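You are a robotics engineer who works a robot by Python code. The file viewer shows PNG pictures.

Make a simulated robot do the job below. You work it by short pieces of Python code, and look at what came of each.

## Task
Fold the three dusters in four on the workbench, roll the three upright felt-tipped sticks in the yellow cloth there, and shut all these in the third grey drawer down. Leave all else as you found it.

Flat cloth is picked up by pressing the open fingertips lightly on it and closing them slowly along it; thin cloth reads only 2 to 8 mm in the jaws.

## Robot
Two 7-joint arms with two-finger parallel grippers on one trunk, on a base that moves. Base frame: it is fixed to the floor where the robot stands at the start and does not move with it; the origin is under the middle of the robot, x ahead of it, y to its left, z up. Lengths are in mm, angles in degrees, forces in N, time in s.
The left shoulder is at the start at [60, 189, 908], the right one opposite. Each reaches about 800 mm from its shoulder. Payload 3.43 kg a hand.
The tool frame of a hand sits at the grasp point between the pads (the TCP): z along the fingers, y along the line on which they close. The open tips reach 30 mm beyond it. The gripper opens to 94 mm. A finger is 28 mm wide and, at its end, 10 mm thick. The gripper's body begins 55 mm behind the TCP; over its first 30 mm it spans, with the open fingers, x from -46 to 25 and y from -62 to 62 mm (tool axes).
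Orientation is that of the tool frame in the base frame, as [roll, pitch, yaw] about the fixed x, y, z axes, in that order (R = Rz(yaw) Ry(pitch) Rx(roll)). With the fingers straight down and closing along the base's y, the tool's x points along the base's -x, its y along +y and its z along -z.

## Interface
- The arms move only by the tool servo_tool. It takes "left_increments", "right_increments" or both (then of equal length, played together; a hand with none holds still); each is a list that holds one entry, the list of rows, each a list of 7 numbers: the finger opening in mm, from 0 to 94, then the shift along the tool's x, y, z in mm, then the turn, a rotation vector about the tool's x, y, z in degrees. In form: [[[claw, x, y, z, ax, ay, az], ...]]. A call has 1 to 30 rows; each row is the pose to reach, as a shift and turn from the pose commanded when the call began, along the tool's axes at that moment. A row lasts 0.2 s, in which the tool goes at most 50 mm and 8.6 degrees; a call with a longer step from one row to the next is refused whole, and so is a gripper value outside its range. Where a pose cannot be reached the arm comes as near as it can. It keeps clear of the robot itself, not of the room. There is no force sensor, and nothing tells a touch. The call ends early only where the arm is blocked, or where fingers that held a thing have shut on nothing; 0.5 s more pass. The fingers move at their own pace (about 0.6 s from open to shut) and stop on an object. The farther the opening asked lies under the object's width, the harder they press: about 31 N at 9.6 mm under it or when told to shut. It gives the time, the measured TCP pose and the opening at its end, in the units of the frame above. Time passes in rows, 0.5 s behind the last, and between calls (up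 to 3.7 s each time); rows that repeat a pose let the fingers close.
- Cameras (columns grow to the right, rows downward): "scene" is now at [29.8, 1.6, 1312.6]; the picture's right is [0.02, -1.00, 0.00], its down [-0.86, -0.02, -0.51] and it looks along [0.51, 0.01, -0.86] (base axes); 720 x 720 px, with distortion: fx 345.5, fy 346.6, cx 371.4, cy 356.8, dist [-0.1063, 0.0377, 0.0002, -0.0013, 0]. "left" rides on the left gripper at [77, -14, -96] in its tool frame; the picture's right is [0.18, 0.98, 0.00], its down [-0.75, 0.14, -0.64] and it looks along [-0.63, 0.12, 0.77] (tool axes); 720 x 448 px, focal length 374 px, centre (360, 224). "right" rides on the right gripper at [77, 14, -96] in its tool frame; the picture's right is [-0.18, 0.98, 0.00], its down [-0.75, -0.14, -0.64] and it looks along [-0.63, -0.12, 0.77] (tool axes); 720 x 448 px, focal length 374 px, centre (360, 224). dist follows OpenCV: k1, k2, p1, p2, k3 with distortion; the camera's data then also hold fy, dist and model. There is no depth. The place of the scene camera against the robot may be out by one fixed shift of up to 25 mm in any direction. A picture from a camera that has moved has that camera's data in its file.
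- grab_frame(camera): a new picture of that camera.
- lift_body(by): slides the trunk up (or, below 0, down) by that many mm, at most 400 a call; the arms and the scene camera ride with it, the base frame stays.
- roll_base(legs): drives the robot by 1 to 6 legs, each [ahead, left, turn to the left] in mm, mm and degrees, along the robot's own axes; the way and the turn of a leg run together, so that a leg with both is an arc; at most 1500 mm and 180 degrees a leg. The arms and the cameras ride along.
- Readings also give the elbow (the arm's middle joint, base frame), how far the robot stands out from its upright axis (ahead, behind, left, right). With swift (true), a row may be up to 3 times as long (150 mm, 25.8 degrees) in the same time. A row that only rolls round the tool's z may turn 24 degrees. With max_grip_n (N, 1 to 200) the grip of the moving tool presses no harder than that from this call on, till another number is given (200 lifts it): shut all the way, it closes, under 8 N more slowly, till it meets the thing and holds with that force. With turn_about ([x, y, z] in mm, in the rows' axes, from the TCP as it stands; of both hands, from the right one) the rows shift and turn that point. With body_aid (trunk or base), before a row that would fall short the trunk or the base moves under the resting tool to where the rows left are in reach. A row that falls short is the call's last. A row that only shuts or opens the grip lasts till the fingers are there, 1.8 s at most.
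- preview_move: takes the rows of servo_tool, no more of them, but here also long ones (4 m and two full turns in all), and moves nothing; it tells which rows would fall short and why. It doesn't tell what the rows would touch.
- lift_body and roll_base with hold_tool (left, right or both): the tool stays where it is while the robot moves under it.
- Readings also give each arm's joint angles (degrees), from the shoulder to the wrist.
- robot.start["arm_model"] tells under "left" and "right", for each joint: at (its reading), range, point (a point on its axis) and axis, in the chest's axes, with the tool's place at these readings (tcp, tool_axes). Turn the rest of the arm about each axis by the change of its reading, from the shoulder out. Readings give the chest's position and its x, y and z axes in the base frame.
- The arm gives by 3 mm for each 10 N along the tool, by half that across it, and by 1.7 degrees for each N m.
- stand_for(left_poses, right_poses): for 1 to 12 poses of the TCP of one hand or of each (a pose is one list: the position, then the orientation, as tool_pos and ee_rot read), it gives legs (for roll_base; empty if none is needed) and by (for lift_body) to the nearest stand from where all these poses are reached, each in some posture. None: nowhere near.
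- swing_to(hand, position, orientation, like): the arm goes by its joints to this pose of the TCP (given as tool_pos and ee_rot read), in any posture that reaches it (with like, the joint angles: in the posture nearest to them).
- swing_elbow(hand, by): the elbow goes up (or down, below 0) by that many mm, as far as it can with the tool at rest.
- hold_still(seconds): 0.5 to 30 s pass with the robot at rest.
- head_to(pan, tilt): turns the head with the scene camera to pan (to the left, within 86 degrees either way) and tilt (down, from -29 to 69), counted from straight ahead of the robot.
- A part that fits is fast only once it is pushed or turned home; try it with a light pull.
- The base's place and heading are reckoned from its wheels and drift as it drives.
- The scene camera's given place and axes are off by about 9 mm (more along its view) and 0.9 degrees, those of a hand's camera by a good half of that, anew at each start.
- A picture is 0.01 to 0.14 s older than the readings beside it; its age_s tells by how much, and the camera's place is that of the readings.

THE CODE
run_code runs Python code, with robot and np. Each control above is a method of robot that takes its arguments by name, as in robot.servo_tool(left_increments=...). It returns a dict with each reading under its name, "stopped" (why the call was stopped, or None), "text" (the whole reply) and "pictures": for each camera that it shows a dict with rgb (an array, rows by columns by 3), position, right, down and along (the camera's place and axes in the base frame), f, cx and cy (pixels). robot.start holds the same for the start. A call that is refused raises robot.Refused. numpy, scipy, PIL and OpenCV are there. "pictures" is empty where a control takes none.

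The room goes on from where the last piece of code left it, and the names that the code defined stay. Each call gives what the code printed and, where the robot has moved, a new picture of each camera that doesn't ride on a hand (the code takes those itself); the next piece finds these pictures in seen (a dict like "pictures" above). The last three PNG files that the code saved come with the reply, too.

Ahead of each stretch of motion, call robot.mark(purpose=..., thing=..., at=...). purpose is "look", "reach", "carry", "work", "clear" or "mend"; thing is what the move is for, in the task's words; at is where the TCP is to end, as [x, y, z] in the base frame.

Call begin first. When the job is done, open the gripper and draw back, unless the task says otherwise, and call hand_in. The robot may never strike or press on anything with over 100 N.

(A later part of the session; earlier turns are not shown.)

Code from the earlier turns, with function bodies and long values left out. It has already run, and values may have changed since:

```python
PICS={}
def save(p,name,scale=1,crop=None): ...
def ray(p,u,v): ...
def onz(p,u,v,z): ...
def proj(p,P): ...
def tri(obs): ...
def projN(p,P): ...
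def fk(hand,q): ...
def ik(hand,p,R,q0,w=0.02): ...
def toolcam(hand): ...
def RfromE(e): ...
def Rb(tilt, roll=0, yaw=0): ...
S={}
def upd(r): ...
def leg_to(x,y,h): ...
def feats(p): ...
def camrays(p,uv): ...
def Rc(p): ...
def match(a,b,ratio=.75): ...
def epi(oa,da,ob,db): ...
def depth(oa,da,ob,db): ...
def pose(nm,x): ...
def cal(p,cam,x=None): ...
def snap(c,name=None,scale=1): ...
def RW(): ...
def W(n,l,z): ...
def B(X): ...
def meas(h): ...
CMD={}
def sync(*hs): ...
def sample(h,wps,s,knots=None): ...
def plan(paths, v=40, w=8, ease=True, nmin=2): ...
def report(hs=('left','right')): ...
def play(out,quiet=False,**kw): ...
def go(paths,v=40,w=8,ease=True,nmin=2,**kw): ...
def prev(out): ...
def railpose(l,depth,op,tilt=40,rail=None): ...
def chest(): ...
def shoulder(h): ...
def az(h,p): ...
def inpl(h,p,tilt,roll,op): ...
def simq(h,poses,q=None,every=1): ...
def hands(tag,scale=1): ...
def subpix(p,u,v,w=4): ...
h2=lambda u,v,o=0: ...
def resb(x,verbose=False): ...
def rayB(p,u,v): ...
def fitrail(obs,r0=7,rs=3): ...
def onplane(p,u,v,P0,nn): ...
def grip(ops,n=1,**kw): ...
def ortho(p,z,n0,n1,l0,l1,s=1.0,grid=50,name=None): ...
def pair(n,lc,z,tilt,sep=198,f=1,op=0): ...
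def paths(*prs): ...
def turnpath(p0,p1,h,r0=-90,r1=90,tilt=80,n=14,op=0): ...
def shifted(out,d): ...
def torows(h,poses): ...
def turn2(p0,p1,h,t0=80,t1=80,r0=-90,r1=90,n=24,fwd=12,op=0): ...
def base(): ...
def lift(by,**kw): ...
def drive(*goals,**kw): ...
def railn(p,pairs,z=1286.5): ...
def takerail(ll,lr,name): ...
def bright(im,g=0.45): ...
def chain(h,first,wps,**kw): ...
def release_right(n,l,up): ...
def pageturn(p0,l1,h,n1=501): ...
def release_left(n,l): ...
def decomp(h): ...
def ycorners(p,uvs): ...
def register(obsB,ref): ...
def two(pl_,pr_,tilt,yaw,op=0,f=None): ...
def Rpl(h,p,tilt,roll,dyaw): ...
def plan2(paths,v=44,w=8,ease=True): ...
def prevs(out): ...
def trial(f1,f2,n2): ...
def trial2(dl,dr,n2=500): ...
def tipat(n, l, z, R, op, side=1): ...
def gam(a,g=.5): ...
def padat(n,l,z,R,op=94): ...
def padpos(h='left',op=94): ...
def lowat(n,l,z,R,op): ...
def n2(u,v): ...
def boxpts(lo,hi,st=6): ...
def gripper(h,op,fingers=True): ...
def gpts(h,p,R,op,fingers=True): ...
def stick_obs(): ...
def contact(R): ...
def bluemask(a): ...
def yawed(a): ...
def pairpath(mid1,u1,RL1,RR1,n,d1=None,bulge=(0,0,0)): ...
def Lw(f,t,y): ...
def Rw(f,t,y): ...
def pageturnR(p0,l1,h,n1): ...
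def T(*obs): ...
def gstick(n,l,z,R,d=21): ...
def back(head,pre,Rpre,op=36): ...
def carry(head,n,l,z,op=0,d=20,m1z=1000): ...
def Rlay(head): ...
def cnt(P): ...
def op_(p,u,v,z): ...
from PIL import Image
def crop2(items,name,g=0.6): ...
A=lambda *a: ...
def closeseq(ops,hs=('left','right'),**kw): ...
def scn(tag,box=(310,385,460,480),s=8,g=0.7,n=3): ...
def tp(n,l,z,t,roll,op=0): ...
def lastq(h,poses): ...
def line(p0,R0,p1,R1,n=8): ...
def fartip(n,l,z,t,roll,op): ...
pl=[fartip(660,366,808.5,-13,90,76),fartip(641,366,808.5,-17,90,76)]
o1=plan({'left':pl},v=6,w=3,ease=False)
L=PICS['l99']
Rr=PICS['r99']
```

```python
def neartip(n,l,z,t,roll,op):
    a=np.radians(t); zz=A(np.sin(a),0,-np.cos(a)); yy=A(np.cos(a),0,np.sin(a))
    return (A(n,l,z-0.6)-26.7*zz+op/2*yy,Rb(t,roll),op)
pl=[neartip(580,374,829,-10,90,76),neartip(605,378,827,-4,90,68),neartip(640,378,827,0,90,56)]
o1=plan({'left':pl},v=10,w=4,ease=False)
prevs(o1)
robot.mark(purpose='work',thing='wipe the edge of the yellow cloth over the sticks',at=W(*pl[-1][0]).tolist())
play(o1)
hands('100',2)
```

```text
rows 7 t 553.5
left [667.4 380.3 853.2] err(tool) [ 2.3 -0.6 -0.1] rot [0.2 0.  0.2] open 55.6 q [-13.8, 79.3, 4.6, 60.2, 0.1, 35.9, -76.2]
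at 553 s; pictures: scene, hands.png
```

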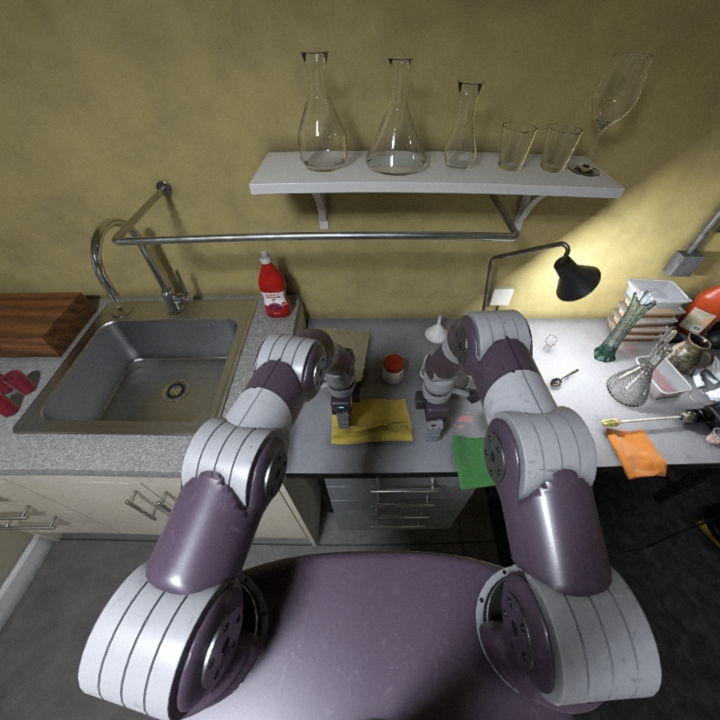

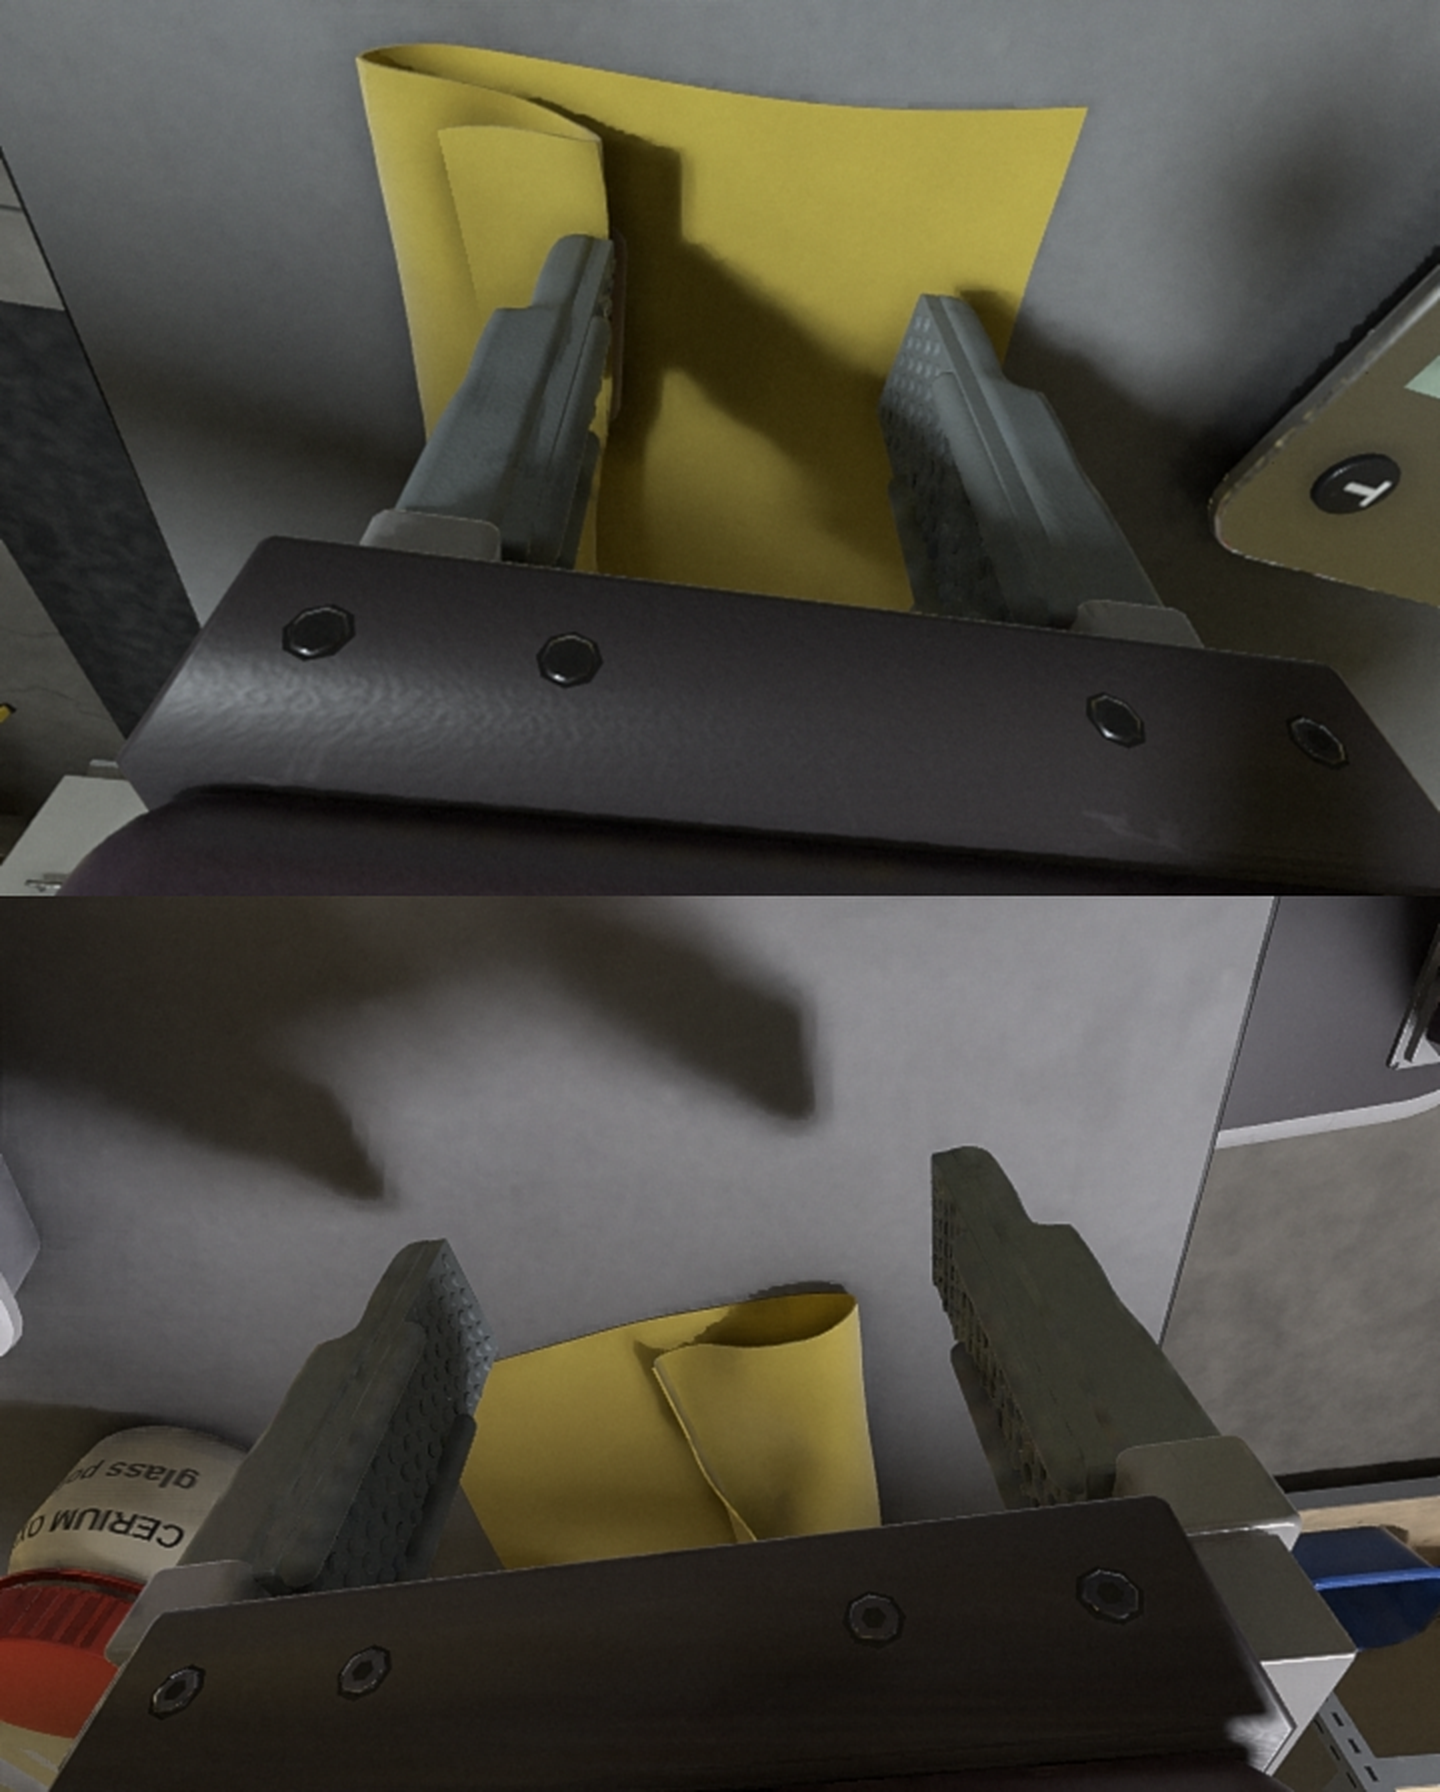

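```python
s=scn('100')
print([np.round(op_(s,310+x/8,385+y/8,823),1) for x,y in [(700,360),(700,435),(700,295)]])
pl=[(A(668,378,868),Rb(0,85),60),(A(640,335,878),Rb(-1,40),85),(A(616,304,874),Rb(-1,0),94)]
pr=[(A(645,150,868),Rb(0,-90),94),(A(660,148,868),Rb(-1,-90),94),(A(670,146,866),Rb(-2,-90),94)]
o1=plan({'left':pl,'right':pr},v=25,w=8)
prevs(o1); print(len(o1['left']))
```

```text
[array([624.7, 237.6, 823. ]), array([596.8, 239.4, 823. ]), array([649.8, 236. , 823. ])]
14
at 553 s; pictures: scene, sc.png
```

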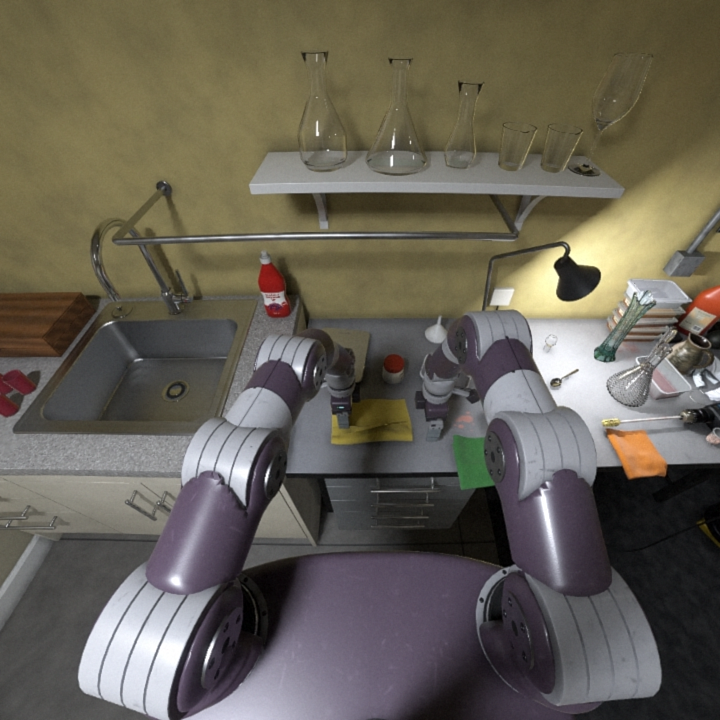

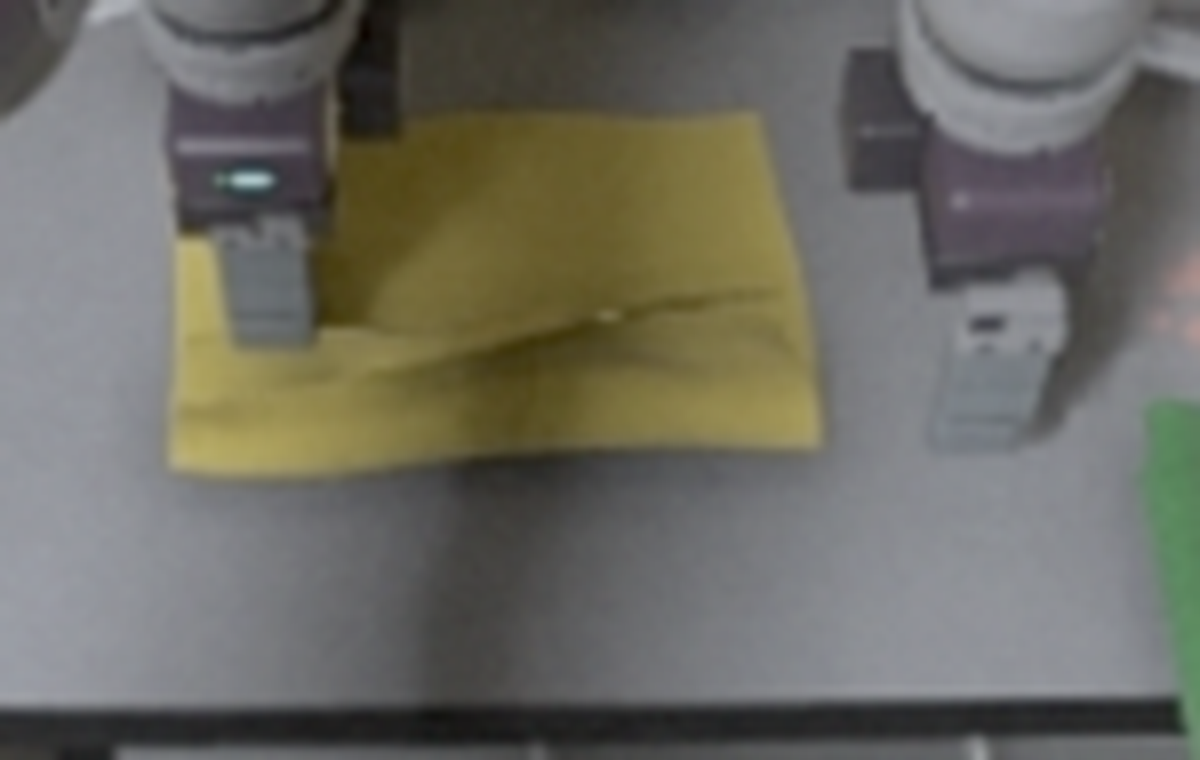

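```python
robot.mark(purpose='reach',thing='the sticks under the yellow cloth, to roll them',at=W(616,304,874).tolist())
play(o1)
hands('101',1)
r=robot.roll_base(legs=[[60,-55,0]],hold_tool='both')
print(r['stopped'], r['text'][:200])
S.update({k:v for k,v in r.items() if k not in('text','pictures')})
report(); print(base(),chest()[0])
hands('102',2)
```

```text
rows 14 t 557.2
left [615.1 306.2 875.2] err(tool) [ 0.9  2.2 -1.2] rot [-0.  0.  0.] open 91.6 q [-23.8, 70.4, 9.2, 69.1, 0.7, 32.0, 23.5]
right [670.8 147.8 866.9] err(tool) [-1.8 -0.8 -0.9] rot [ 0.1 -0.2  0.1] open 91.2 q [-2.7, 76.5, 4.6, 63.6, 0.5, 37.1, -87.8]
None time: 559.7
left_tool_pos: [683.8, 85.1, 875.4]
left_ee_rot: [-179.9, -1.0, 159.6]
left_opening: 91.6
left_joint angles: [-20.0, 58.4, 18.5, 87.0, 1.3, 16.9, 19.1]
left_elbow: [603.0, 156.0, 1332.0]
r
left [615.9 306.6 875.4] err(tool) [ 0.1  2.6 -1.4] rot [ 0.1 -0.  -0.1] open 91.6 q [-20.0, 58.4, 18.5, 87.0, 1.3, 16.9, 19.1]
right [671.6 148.1 867. ] err(tool) [-2.1 -1.5 -1.1] rot [ 0.1 -0.2  0.1] open 91.2 q [-10.2, 66.7, 11.7, 78.0, 1.2, 25.3, -81.1]
[176.8 258.1  -0.7] [ 178.1  258.9 1246.6]
at 560 s; pictures: scene, hands.png
```

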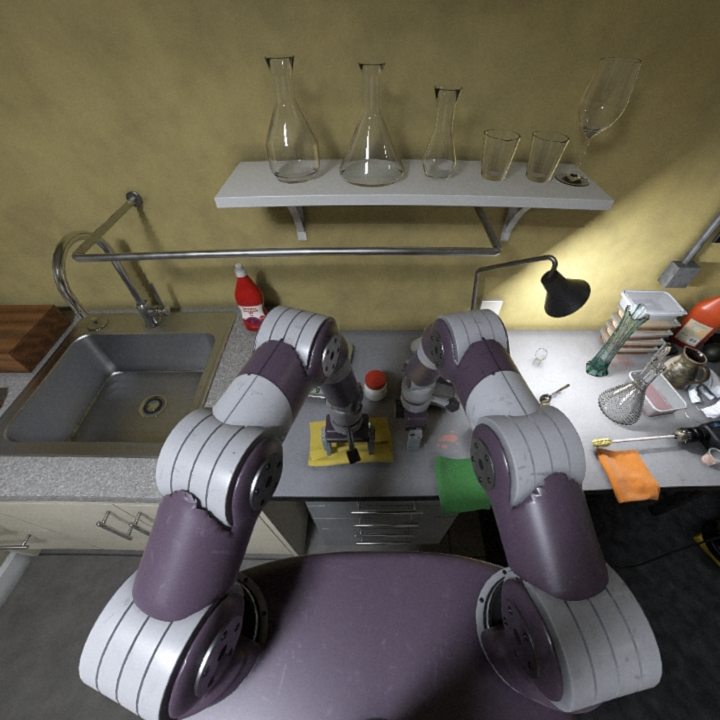

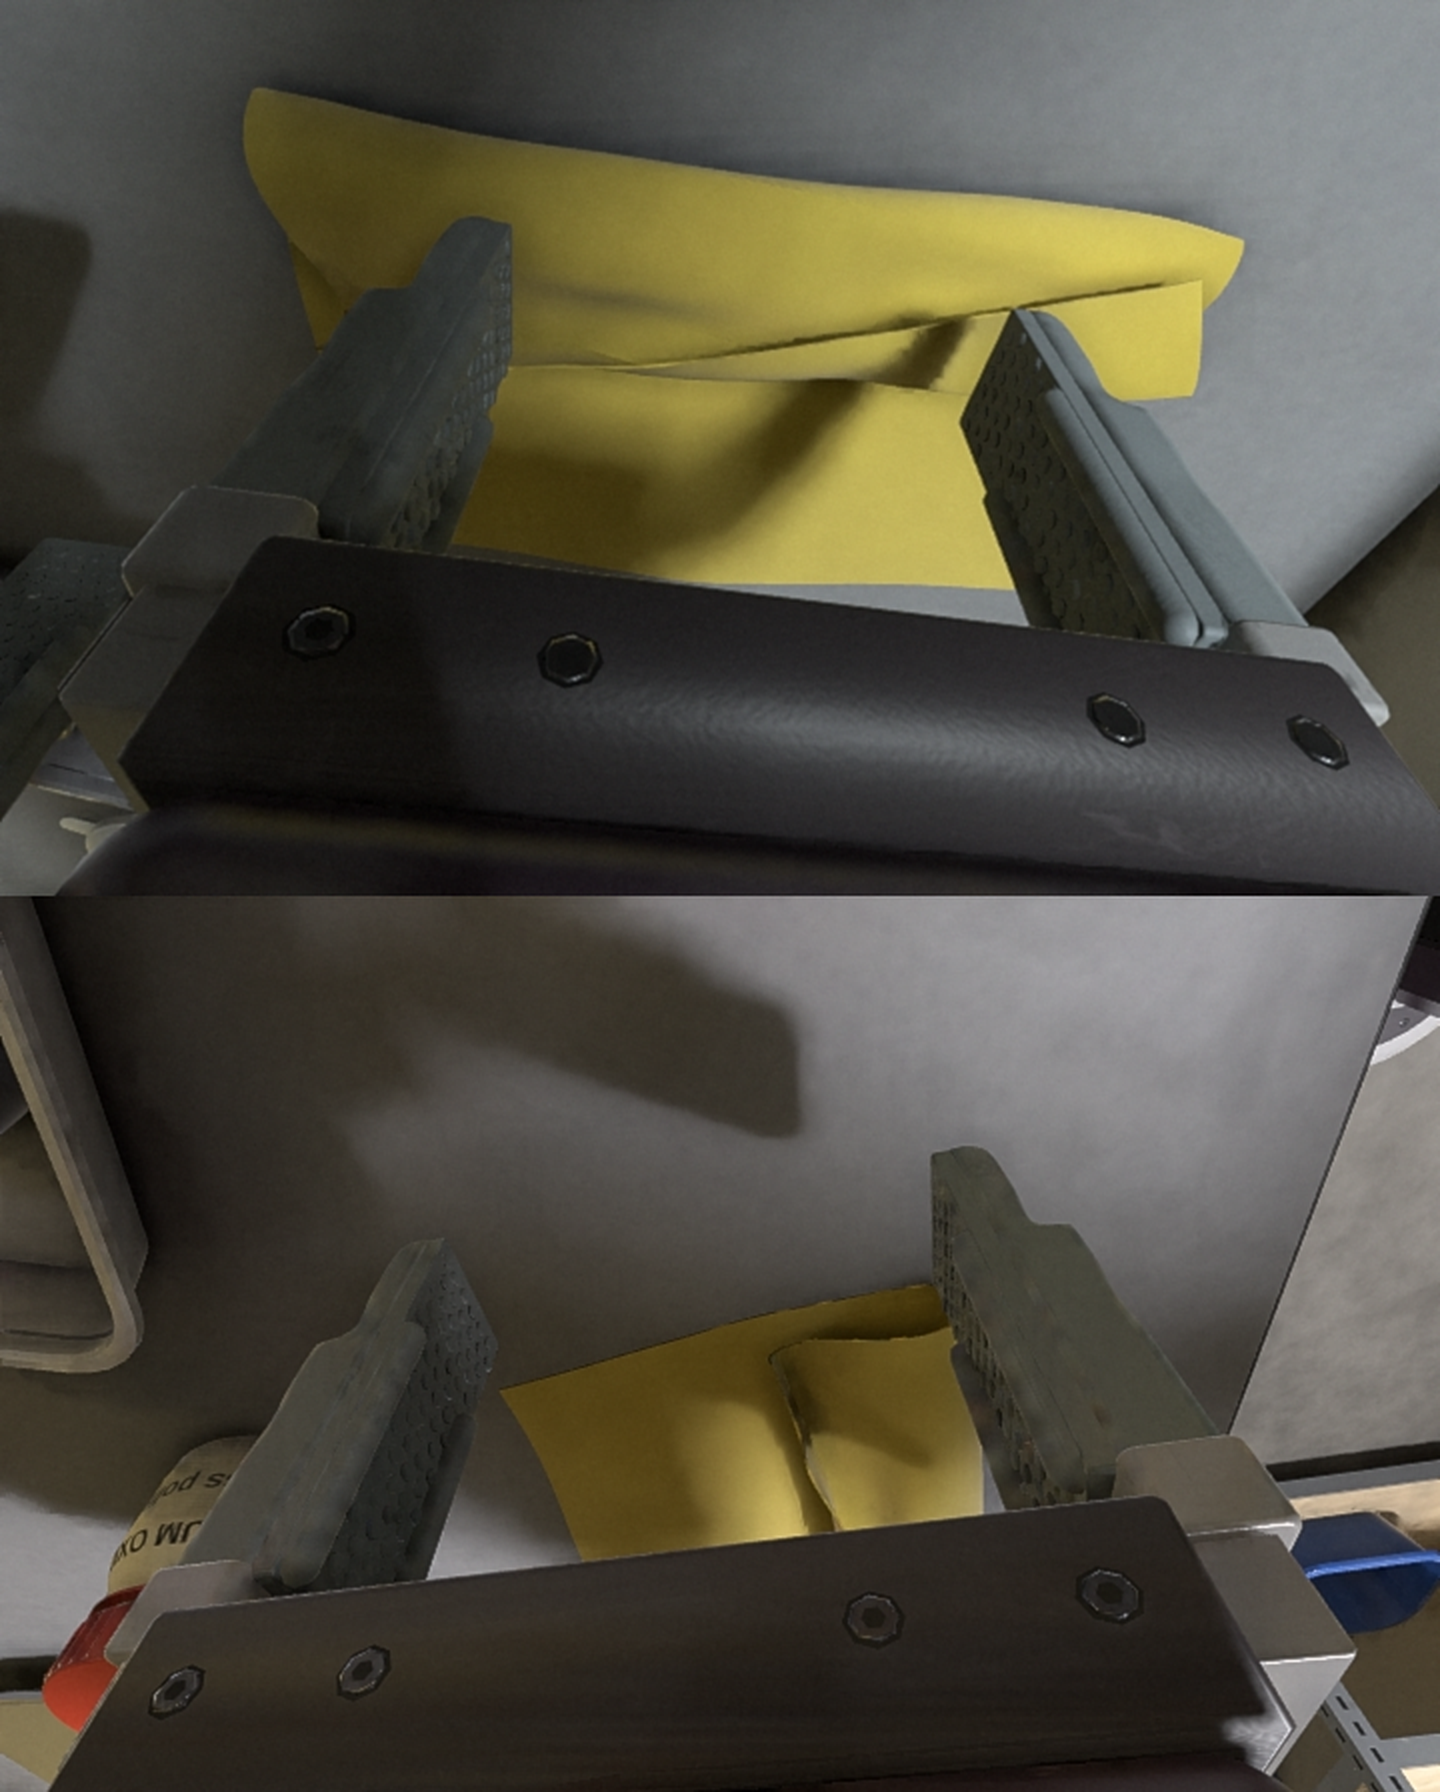

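```python
L=PICS['l102'];L0=PICS['l101'];Rr=PICS['r102'];R0=PICS['r101']
import cv2
def shift(p0,p1,box):
    x0,y0,x1,y1=box
    a=cv2.cvtColor(p0['rgb'],cv2.COLOR_RGB2GRAY).astype(np.float32); b=cv2.cvtColor(p1['rgb'],cv2.COLOR_RGB2GRAY).astype(np.float32)
    t=a[y0:y1,x0:x1]; m=20
    res=cv2.matchTemplate(b[y0-m:y1+m,x0-m:x1+m],t,cv2.TM_CCOEFF_NORMED)
    _,v,_,loc=cv2.minMaxLoc(res); return loc[0]-m,loc[1]-m,round(v,2)
for bx in [(110,30,170,80),(580,110,640,170)]:
    dx,dy,v=shift(L0,L,bx); cx,cy=(bx[0]+bx[2])/2,(bx[1]+bx[3])/2
    print(dx,dy,v,np.round(op_(L,cx+dx,cy+dy,812)-op_(L0,cx,cy,812),1))
print('rear',[np.round(op_(L,u,v,808),1) for u,v in [(129,44),(250,72),(400,92),(550,105),(621,120)]])
print('front',[np.round(op_(L,u,v,822),1) for u,v in [(260,183),(340,188),(440,193),(596,198)]])
print('hem edge',[np.round(op_(L,u,v,826),1) for u,v in [(600,140),(500,155),(400,174)]])
print('far',[np.round(op_(L,u,v,805),1) for u,v in [(240,273),(350,292),(500,294)]])
print('R far corner',np.round(op_(Rr,250,247,805),1),'R end',np.round(op_(Rr,385,230,812),1))
im=Image.fromarray(gam(L['rgb'],0.8)[20:320,100:660]).rotate(180).resize((1680,900),Image.LANCZOS); im.save('c.png')
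```

```text
-2 -1 0.96 [ 0.9 -0.7  0. ]
-2 -1 0.99 [ 0.6 -0.8  0. ]
rear [array([600.5, 199.2, 808. ]), array([602.8, 249.2, 808. ]), array([599.4, 315.5, 808. ]), array([592.7, 384.2, 808. ]), array([593.4, 420.1, 808. ])]
front [array([650.4, 257.1, 822. ]), array([646. , 295.9, 822. ]), array([639.7, 344.9, 822. ]), array([628.2, 421.7, 822. ])]
hem edge [array([597.9, 402.7, 826. ]), array([612.7, 363.4, 826. ]), array([630.5, 322. , 826. ])]
far [array([736. , 241.3, 805. ]), array([740.7, 315.8, 805. ]), array([722.9, 417.4, 805. ])]
R far corner [739.9 205.4 805. ] R end [660.5 203.8 812. ]
at 560 s; pictures: c.png
```

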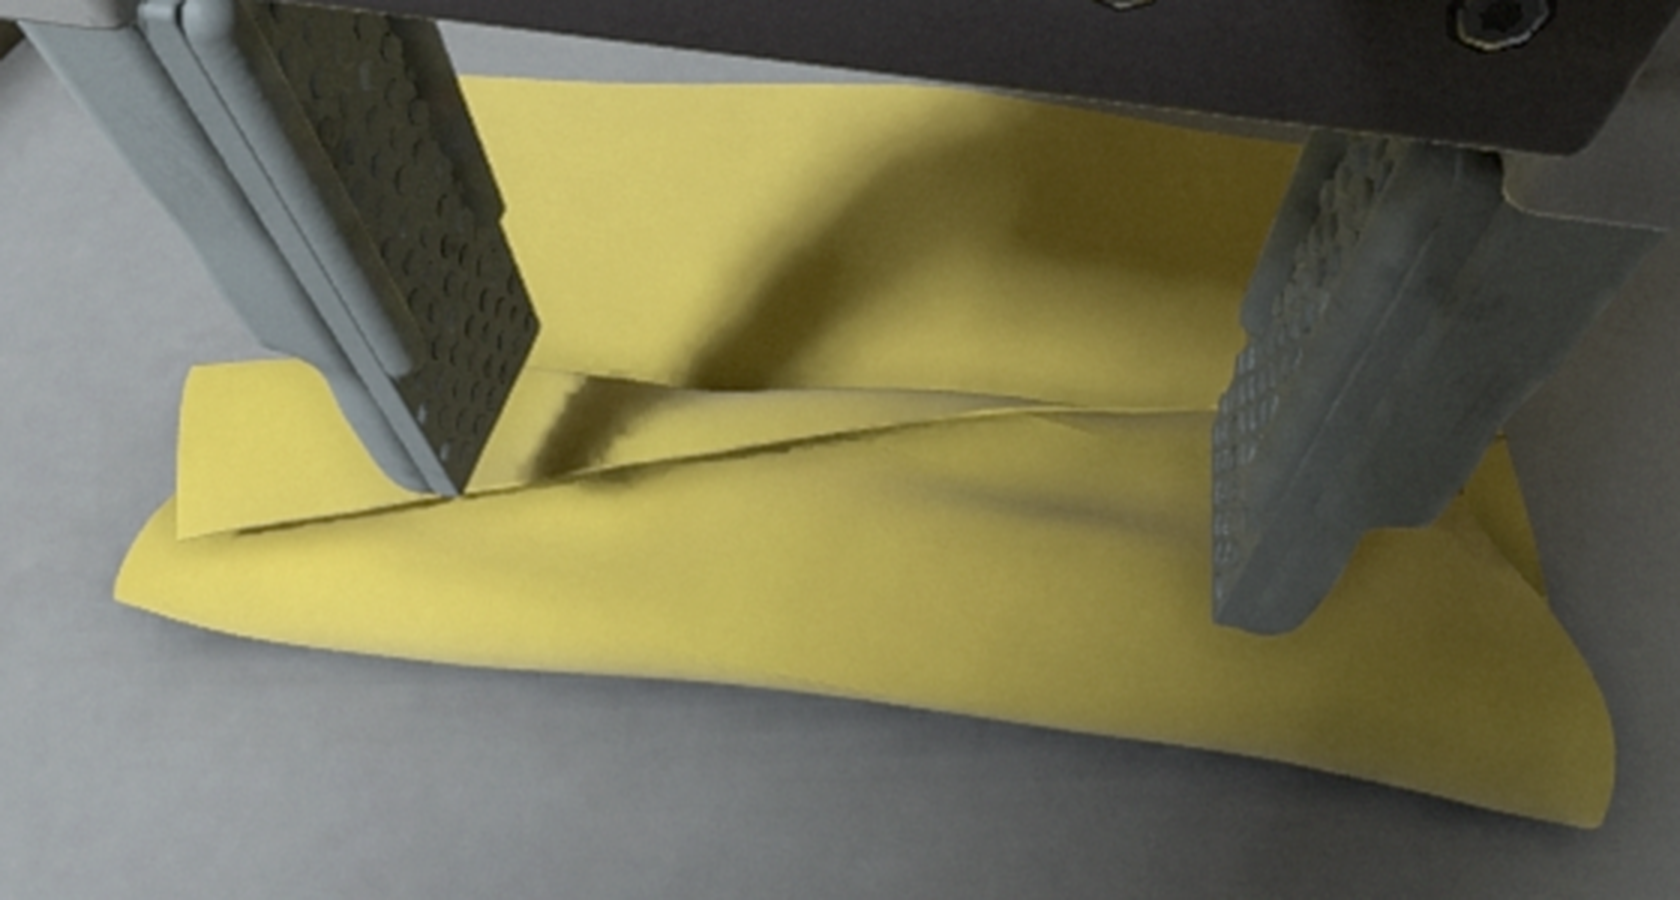

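```python
robot.mark(purpose='work',thing='roll the sticks in the yellow cloth',at=W(620,303,848).tolist())
o1=plan({'left':[(A(620,302.5,858),Rb(0,0,-5),94),(A(620,302.5,848),Rb(0,0,-5),94)]},v=10,w=4)
play(o1)
hands('103',2)
```

```text
rows 5 t 561.0
left [620.  304.5 849.8] err(tool) [ 0.2  2.  -1.8] rot [-0.  -0.1 -0.1] open 91.6 q [-20.3, 62.8, 18.8, 83.4, -0.4, 14.8, 16.1]
at 561 s; pictures: scene, hands.png
```

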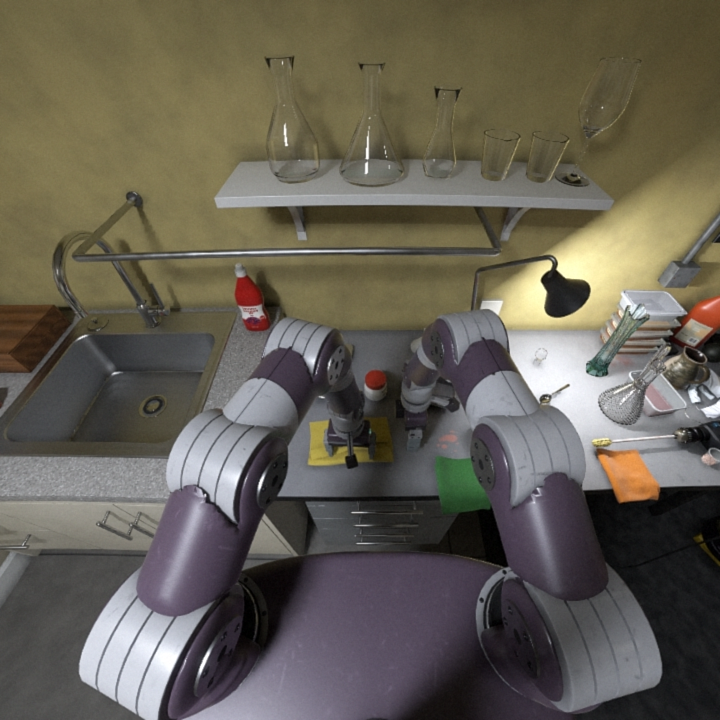

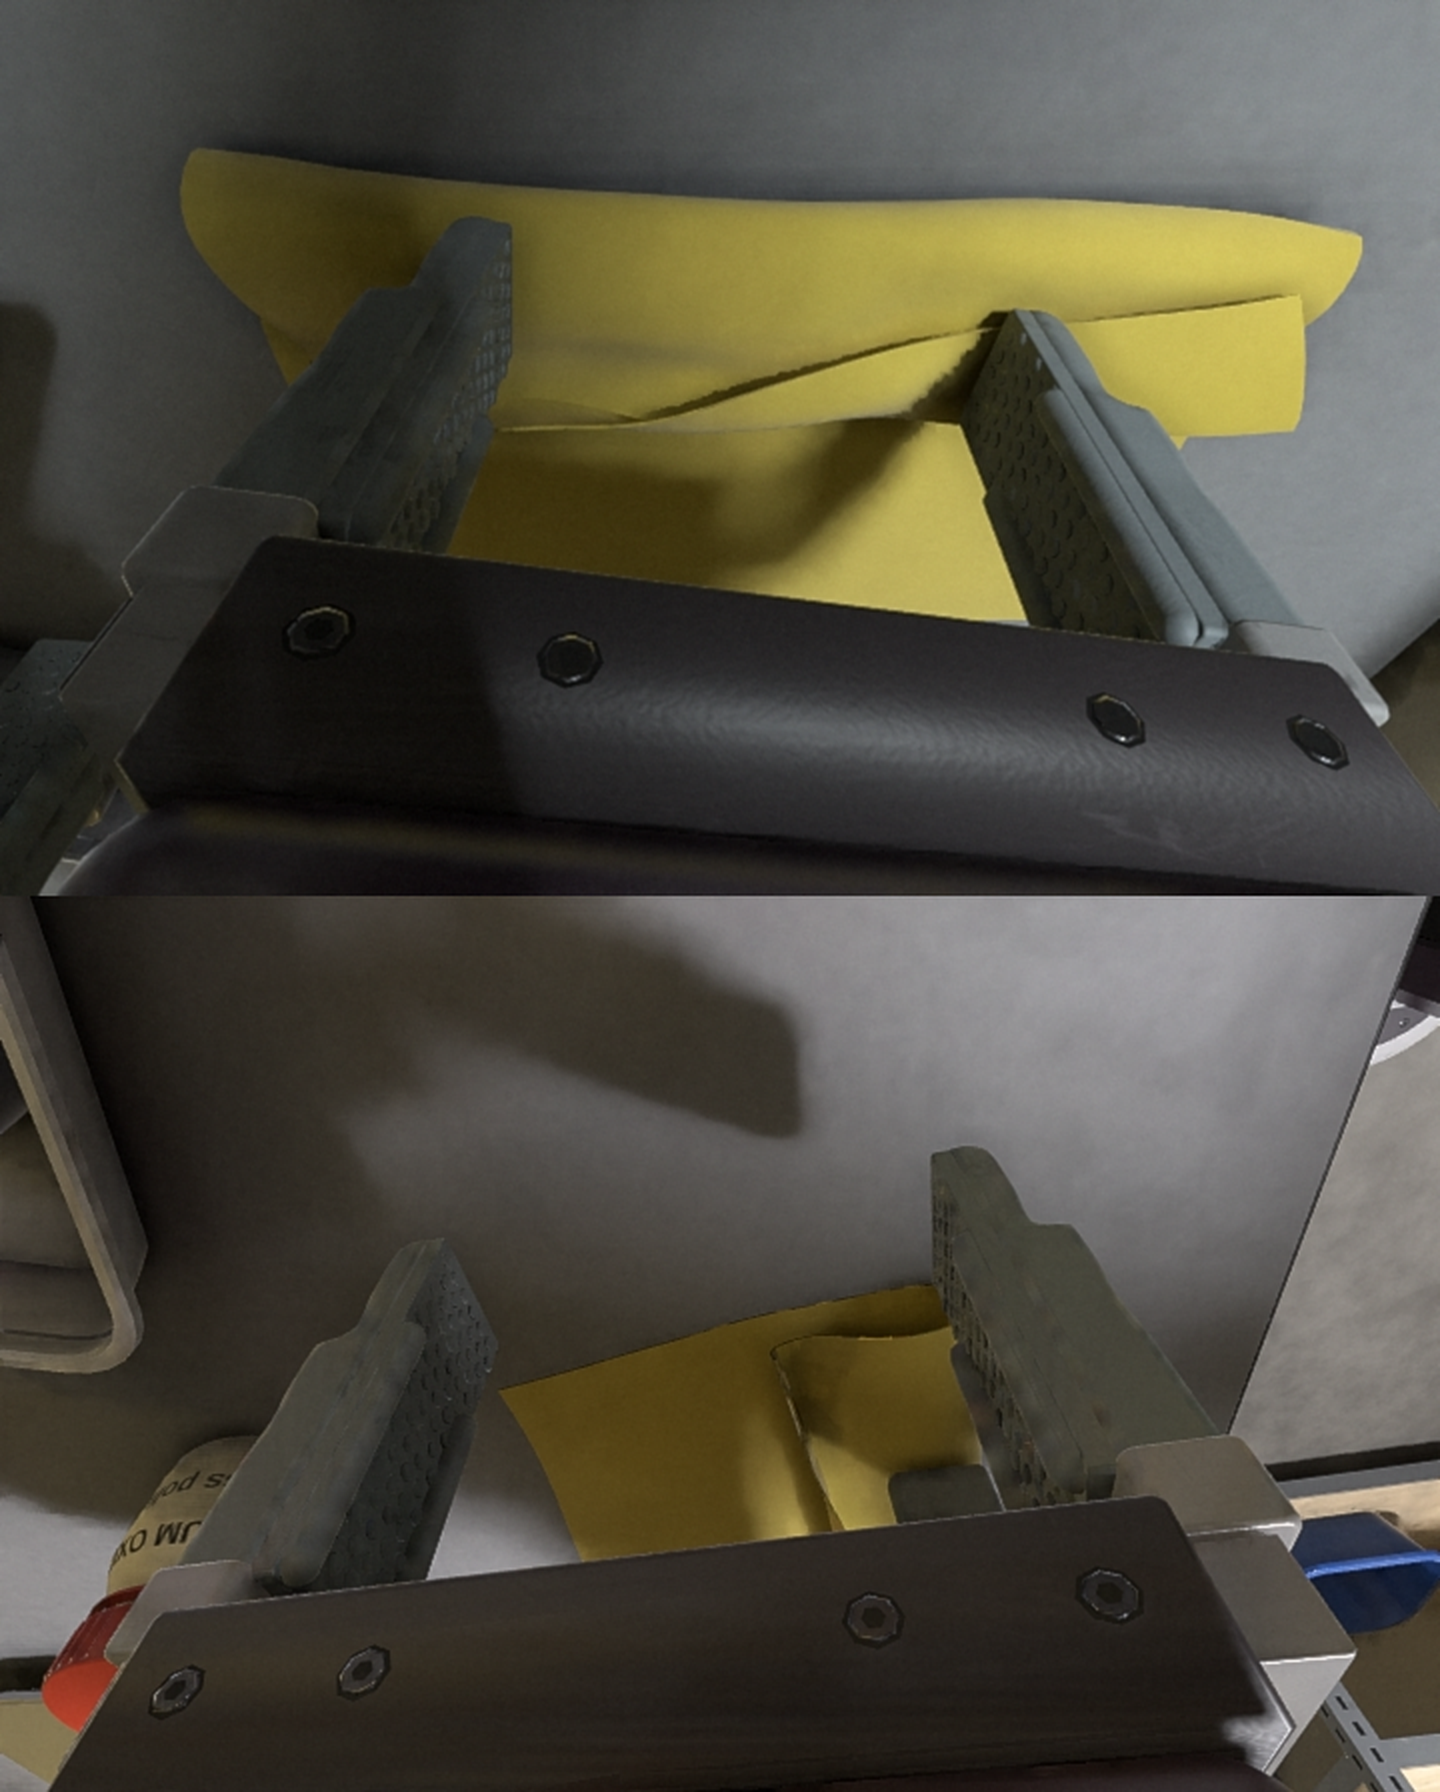

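```python
def hp(tag):
    L=snap('left'); Rr=snap('right'); PICS['l'+tag]=L; PICS['r'+tag]=Rr
    a=Image.fromarray(gam(L['rgb'],0.8)[20:330,50:720]).rotate(180).resize((1340,620),Image.LANCZOS)
    b=Image.fromarray(gam(Rr['rgb'],0.7)[130:350,180:560]).resize((1140,660),Image.LANCZOS)
    o=Image.new('RGB',(1340,1280)); o.paste(a,(0,0)); o.paste(b,(0,620)); o.save('c.png')
    return L,Rr
R5=Rb(0,0,-5)
o1={'left':[(A(620,302.5,846.3),R5,94),(A(622,302.5,846.3),R5,94),(A(628,302.5,846.3),R5,94),(A(634,302.5,846.3),R5,94),(A(640,302.5,846.3),R5,94)]}
play(o1)
L,Rr=hp('104')
```

```text
rows 5 t 562.6
left [639.6 305.3 849.2] err(tool) [ 0.6  2.7 -2.9] rot [-0.2 -0.1 -0.2] open 91.6 q [-19.4, 65.3, 16.8, 79.3, -0.8, 18.5, 15.5]
at 564 s; pictures: scene, c.png
```

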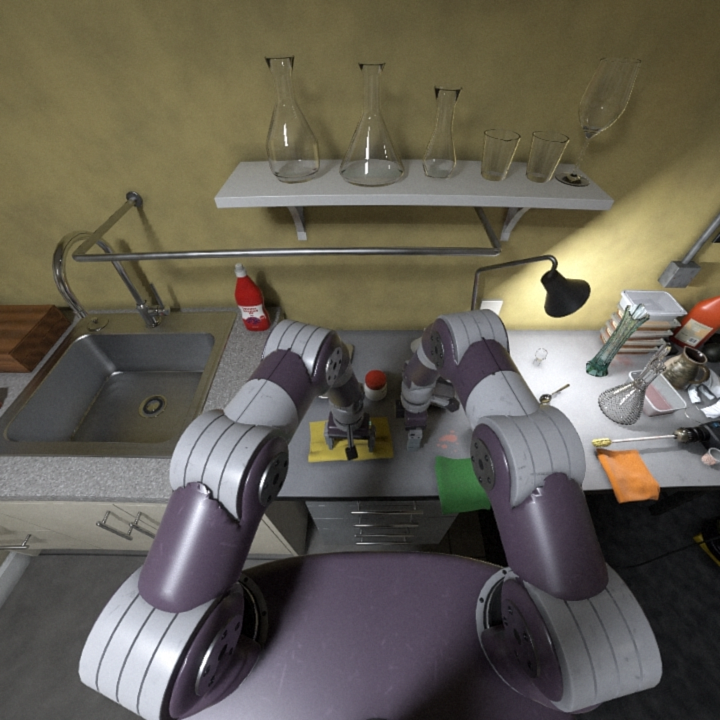

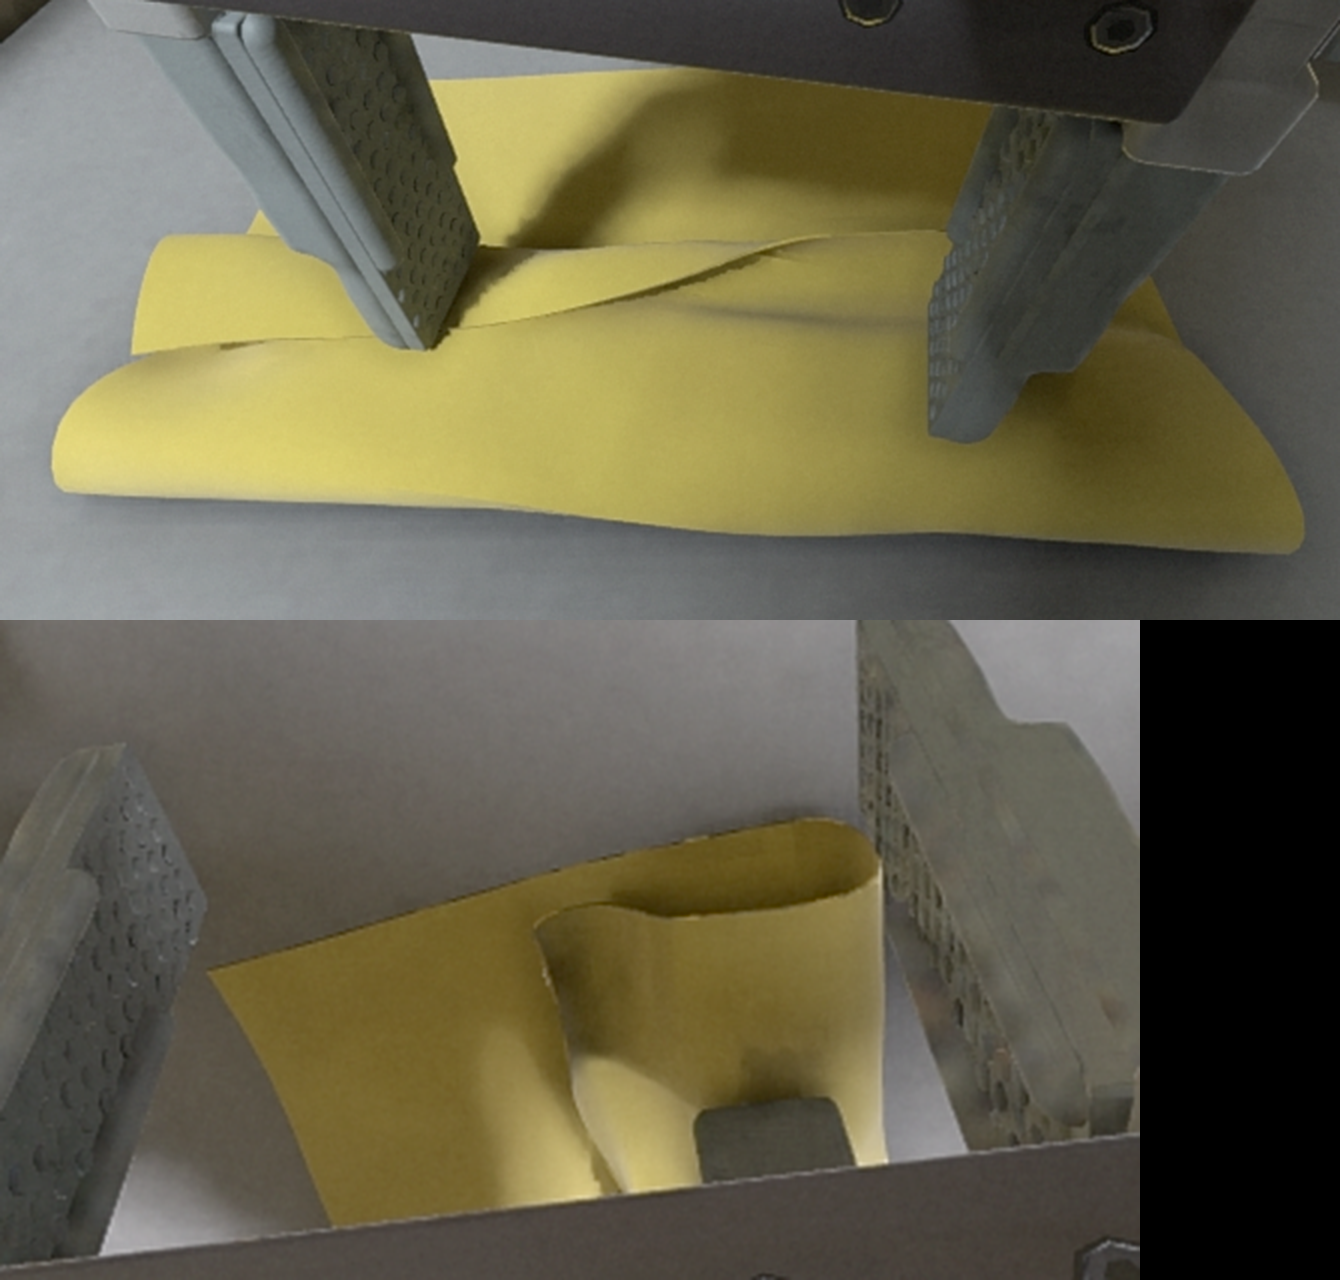

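```python
def lpx(x,y): return (720-x/2, 330-y/2)
def rpx(x,y): return (180+x/3,130+(y-620)/3)
def ml(pts,z,p=None): return [np.round(op_(p or L,*lpx(x,y),z),1).tolist() for x,y in pts]
def mr(pts,z,p=None): return [np.round(op_(p or Rr,*rpx(x,y),z),1).tolist() for x,y in pts]
print('rear',ml([(70,490),(450,510),(780,535),(1290,553)],808))
print('front',ml([(170,236),(500,246),(780,238),(940,231)],822))
print('right end',mr([(536,928),(575,1085),(625,1190)],812),'rear',mr([(880,870)],812))
```

```text
rear [[602.6, 416.5, 808.0], [605.8, 345.7, 808.0], [607.2, 285.5, 808.0], [612.9, 194.6, 808.0]]
front [[651.4, 417.9, 822.0], [655.9, 347.7, 822.0], [664.1, 288.8, 822.0], [669.5, 254.3, 822.0]]
right end [[674.7, 202.5, 812.0], [675.1, 247.6, 812.0], [670.0, 287.0, 812.0]] rear [[612.3, 202.7, 812.0]]
at 564 s; pictures: none, as the robot has not moved
```

```python
o1={'left':[(A(n,302.5,846.3),R5,94) for n in (645,650,655,659)]}
play(o1)
L,Rr=hp('105')
```

```text
rows 4 t 565.5
left [658.5 305.  848.8] err(tool) [ 0.8  2.5 -2.5] rot [-0.3  0.  -0.1] open 91.6 q [-18.6, 67.9, 14.7, 75.1, -0.8, 22.2, 14.7]
at 566 s; pictures: scene, c.png
```

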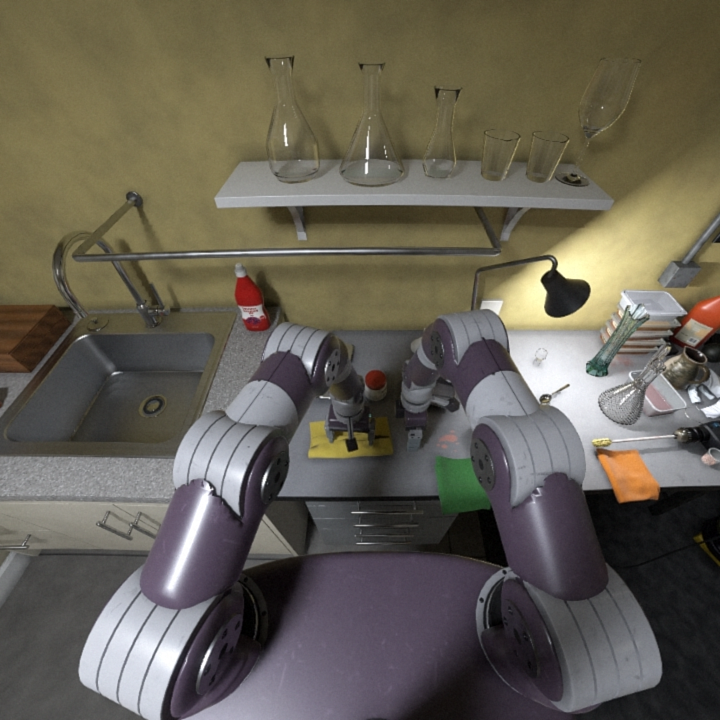

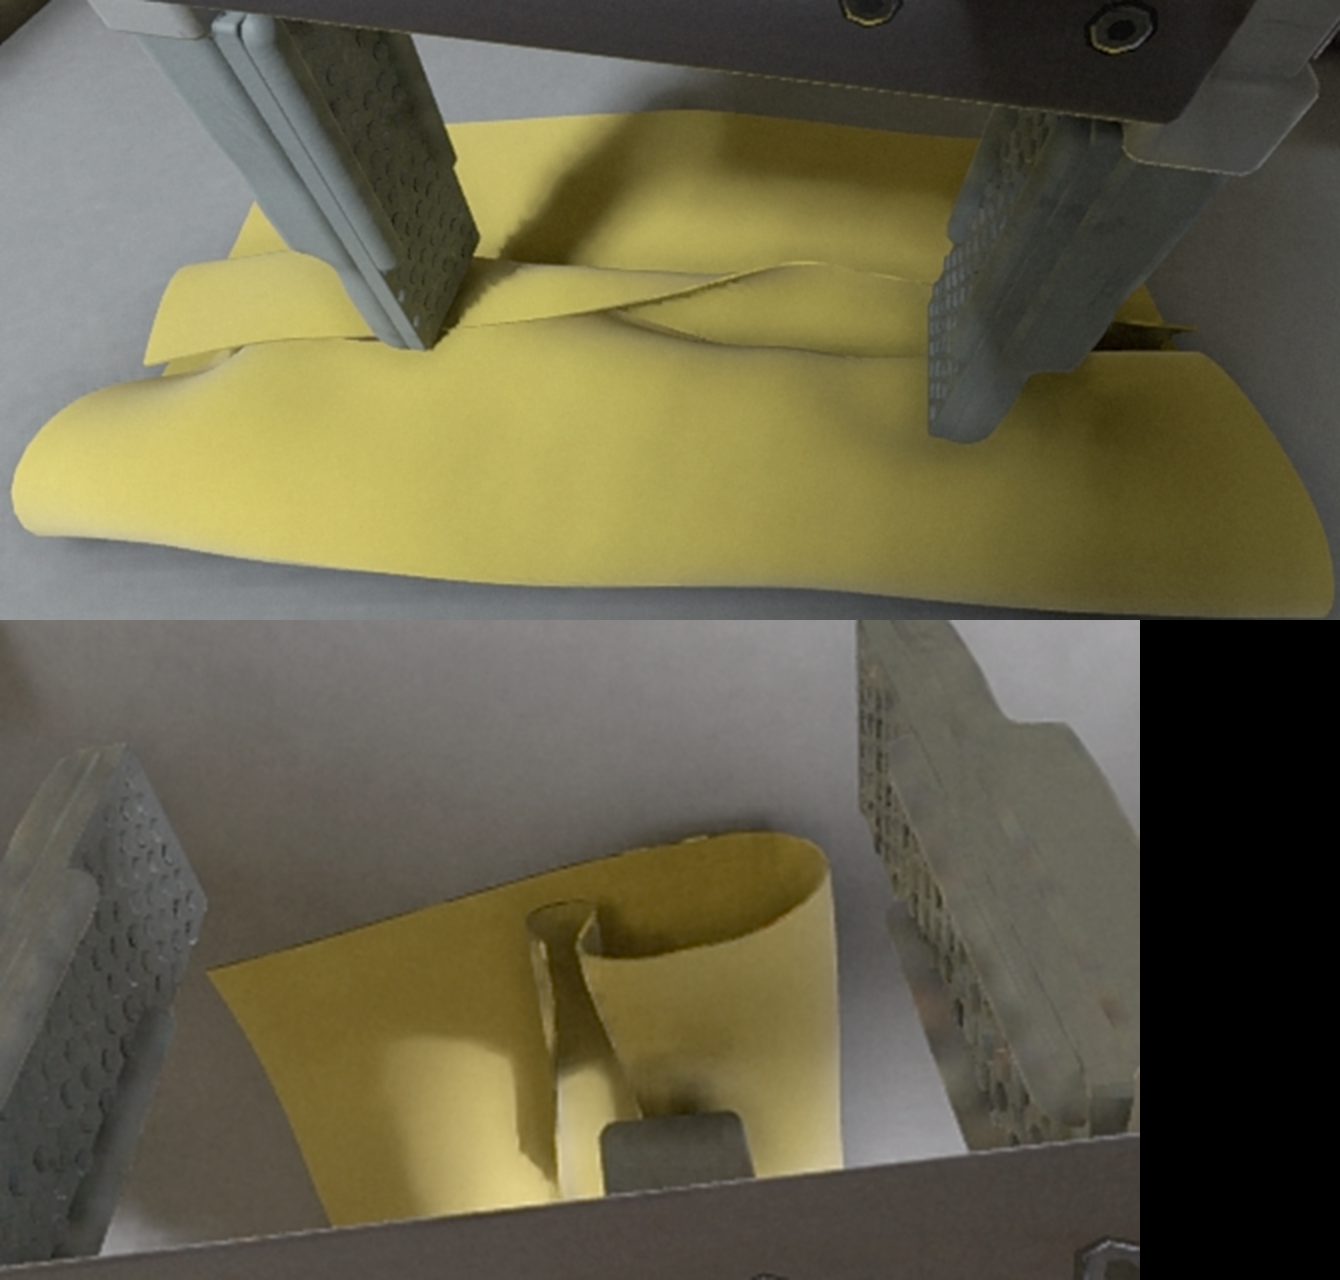

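```python
def stroke(n_from,n0,n1,z,zl,R0,R1=None,l0=302.5,l1=None,step=7):
    R1=R0 if R1 is None else R1; l1=l0 if l1 is None else l1
    zc=CMD['left'][0][2]; lc=CMD['left'][0][1]; Rc=CMD['left'][1]
    rows=[(A(n_from,lc,zl-1),Rc,94),(A(0.55*n_from+0.45*n0,(lc+l0)/2,zl+1),R0,94),(A(n0,l0,zl),R0,94),(A(n0-0.5,l0,z+1.5),R0,94),(A(n0,l0,z),R0,94)]
    k=int(np.ceil((n1-n0)/step))
    for i in range(1,k+1):
        t=i/k
        Rm=line(A(0,0,0),R0,A(0,0,0),R1,k)[i-1][1]
        rows.append((A(n0+(n1-n0)*t,l0+(l1-l0)*t,z),Rm,94))
    return {'left':rows}
o1=stroke(659,640,679,846.6,856,R5)
play(o1)
L,Rr=hp('106')
```

```text
rows 11 t 568.4
left [678.3 304.8 848.9] err(tool) [ 0.9  2.2 -2.3] rot [-0.3  0.  -0.2] open 91.6 q [-17.8, 70.9, 12.6, 70.1, -0.7, 26.3, 13.9]
at 569 s; pictures: scene, c.png
```

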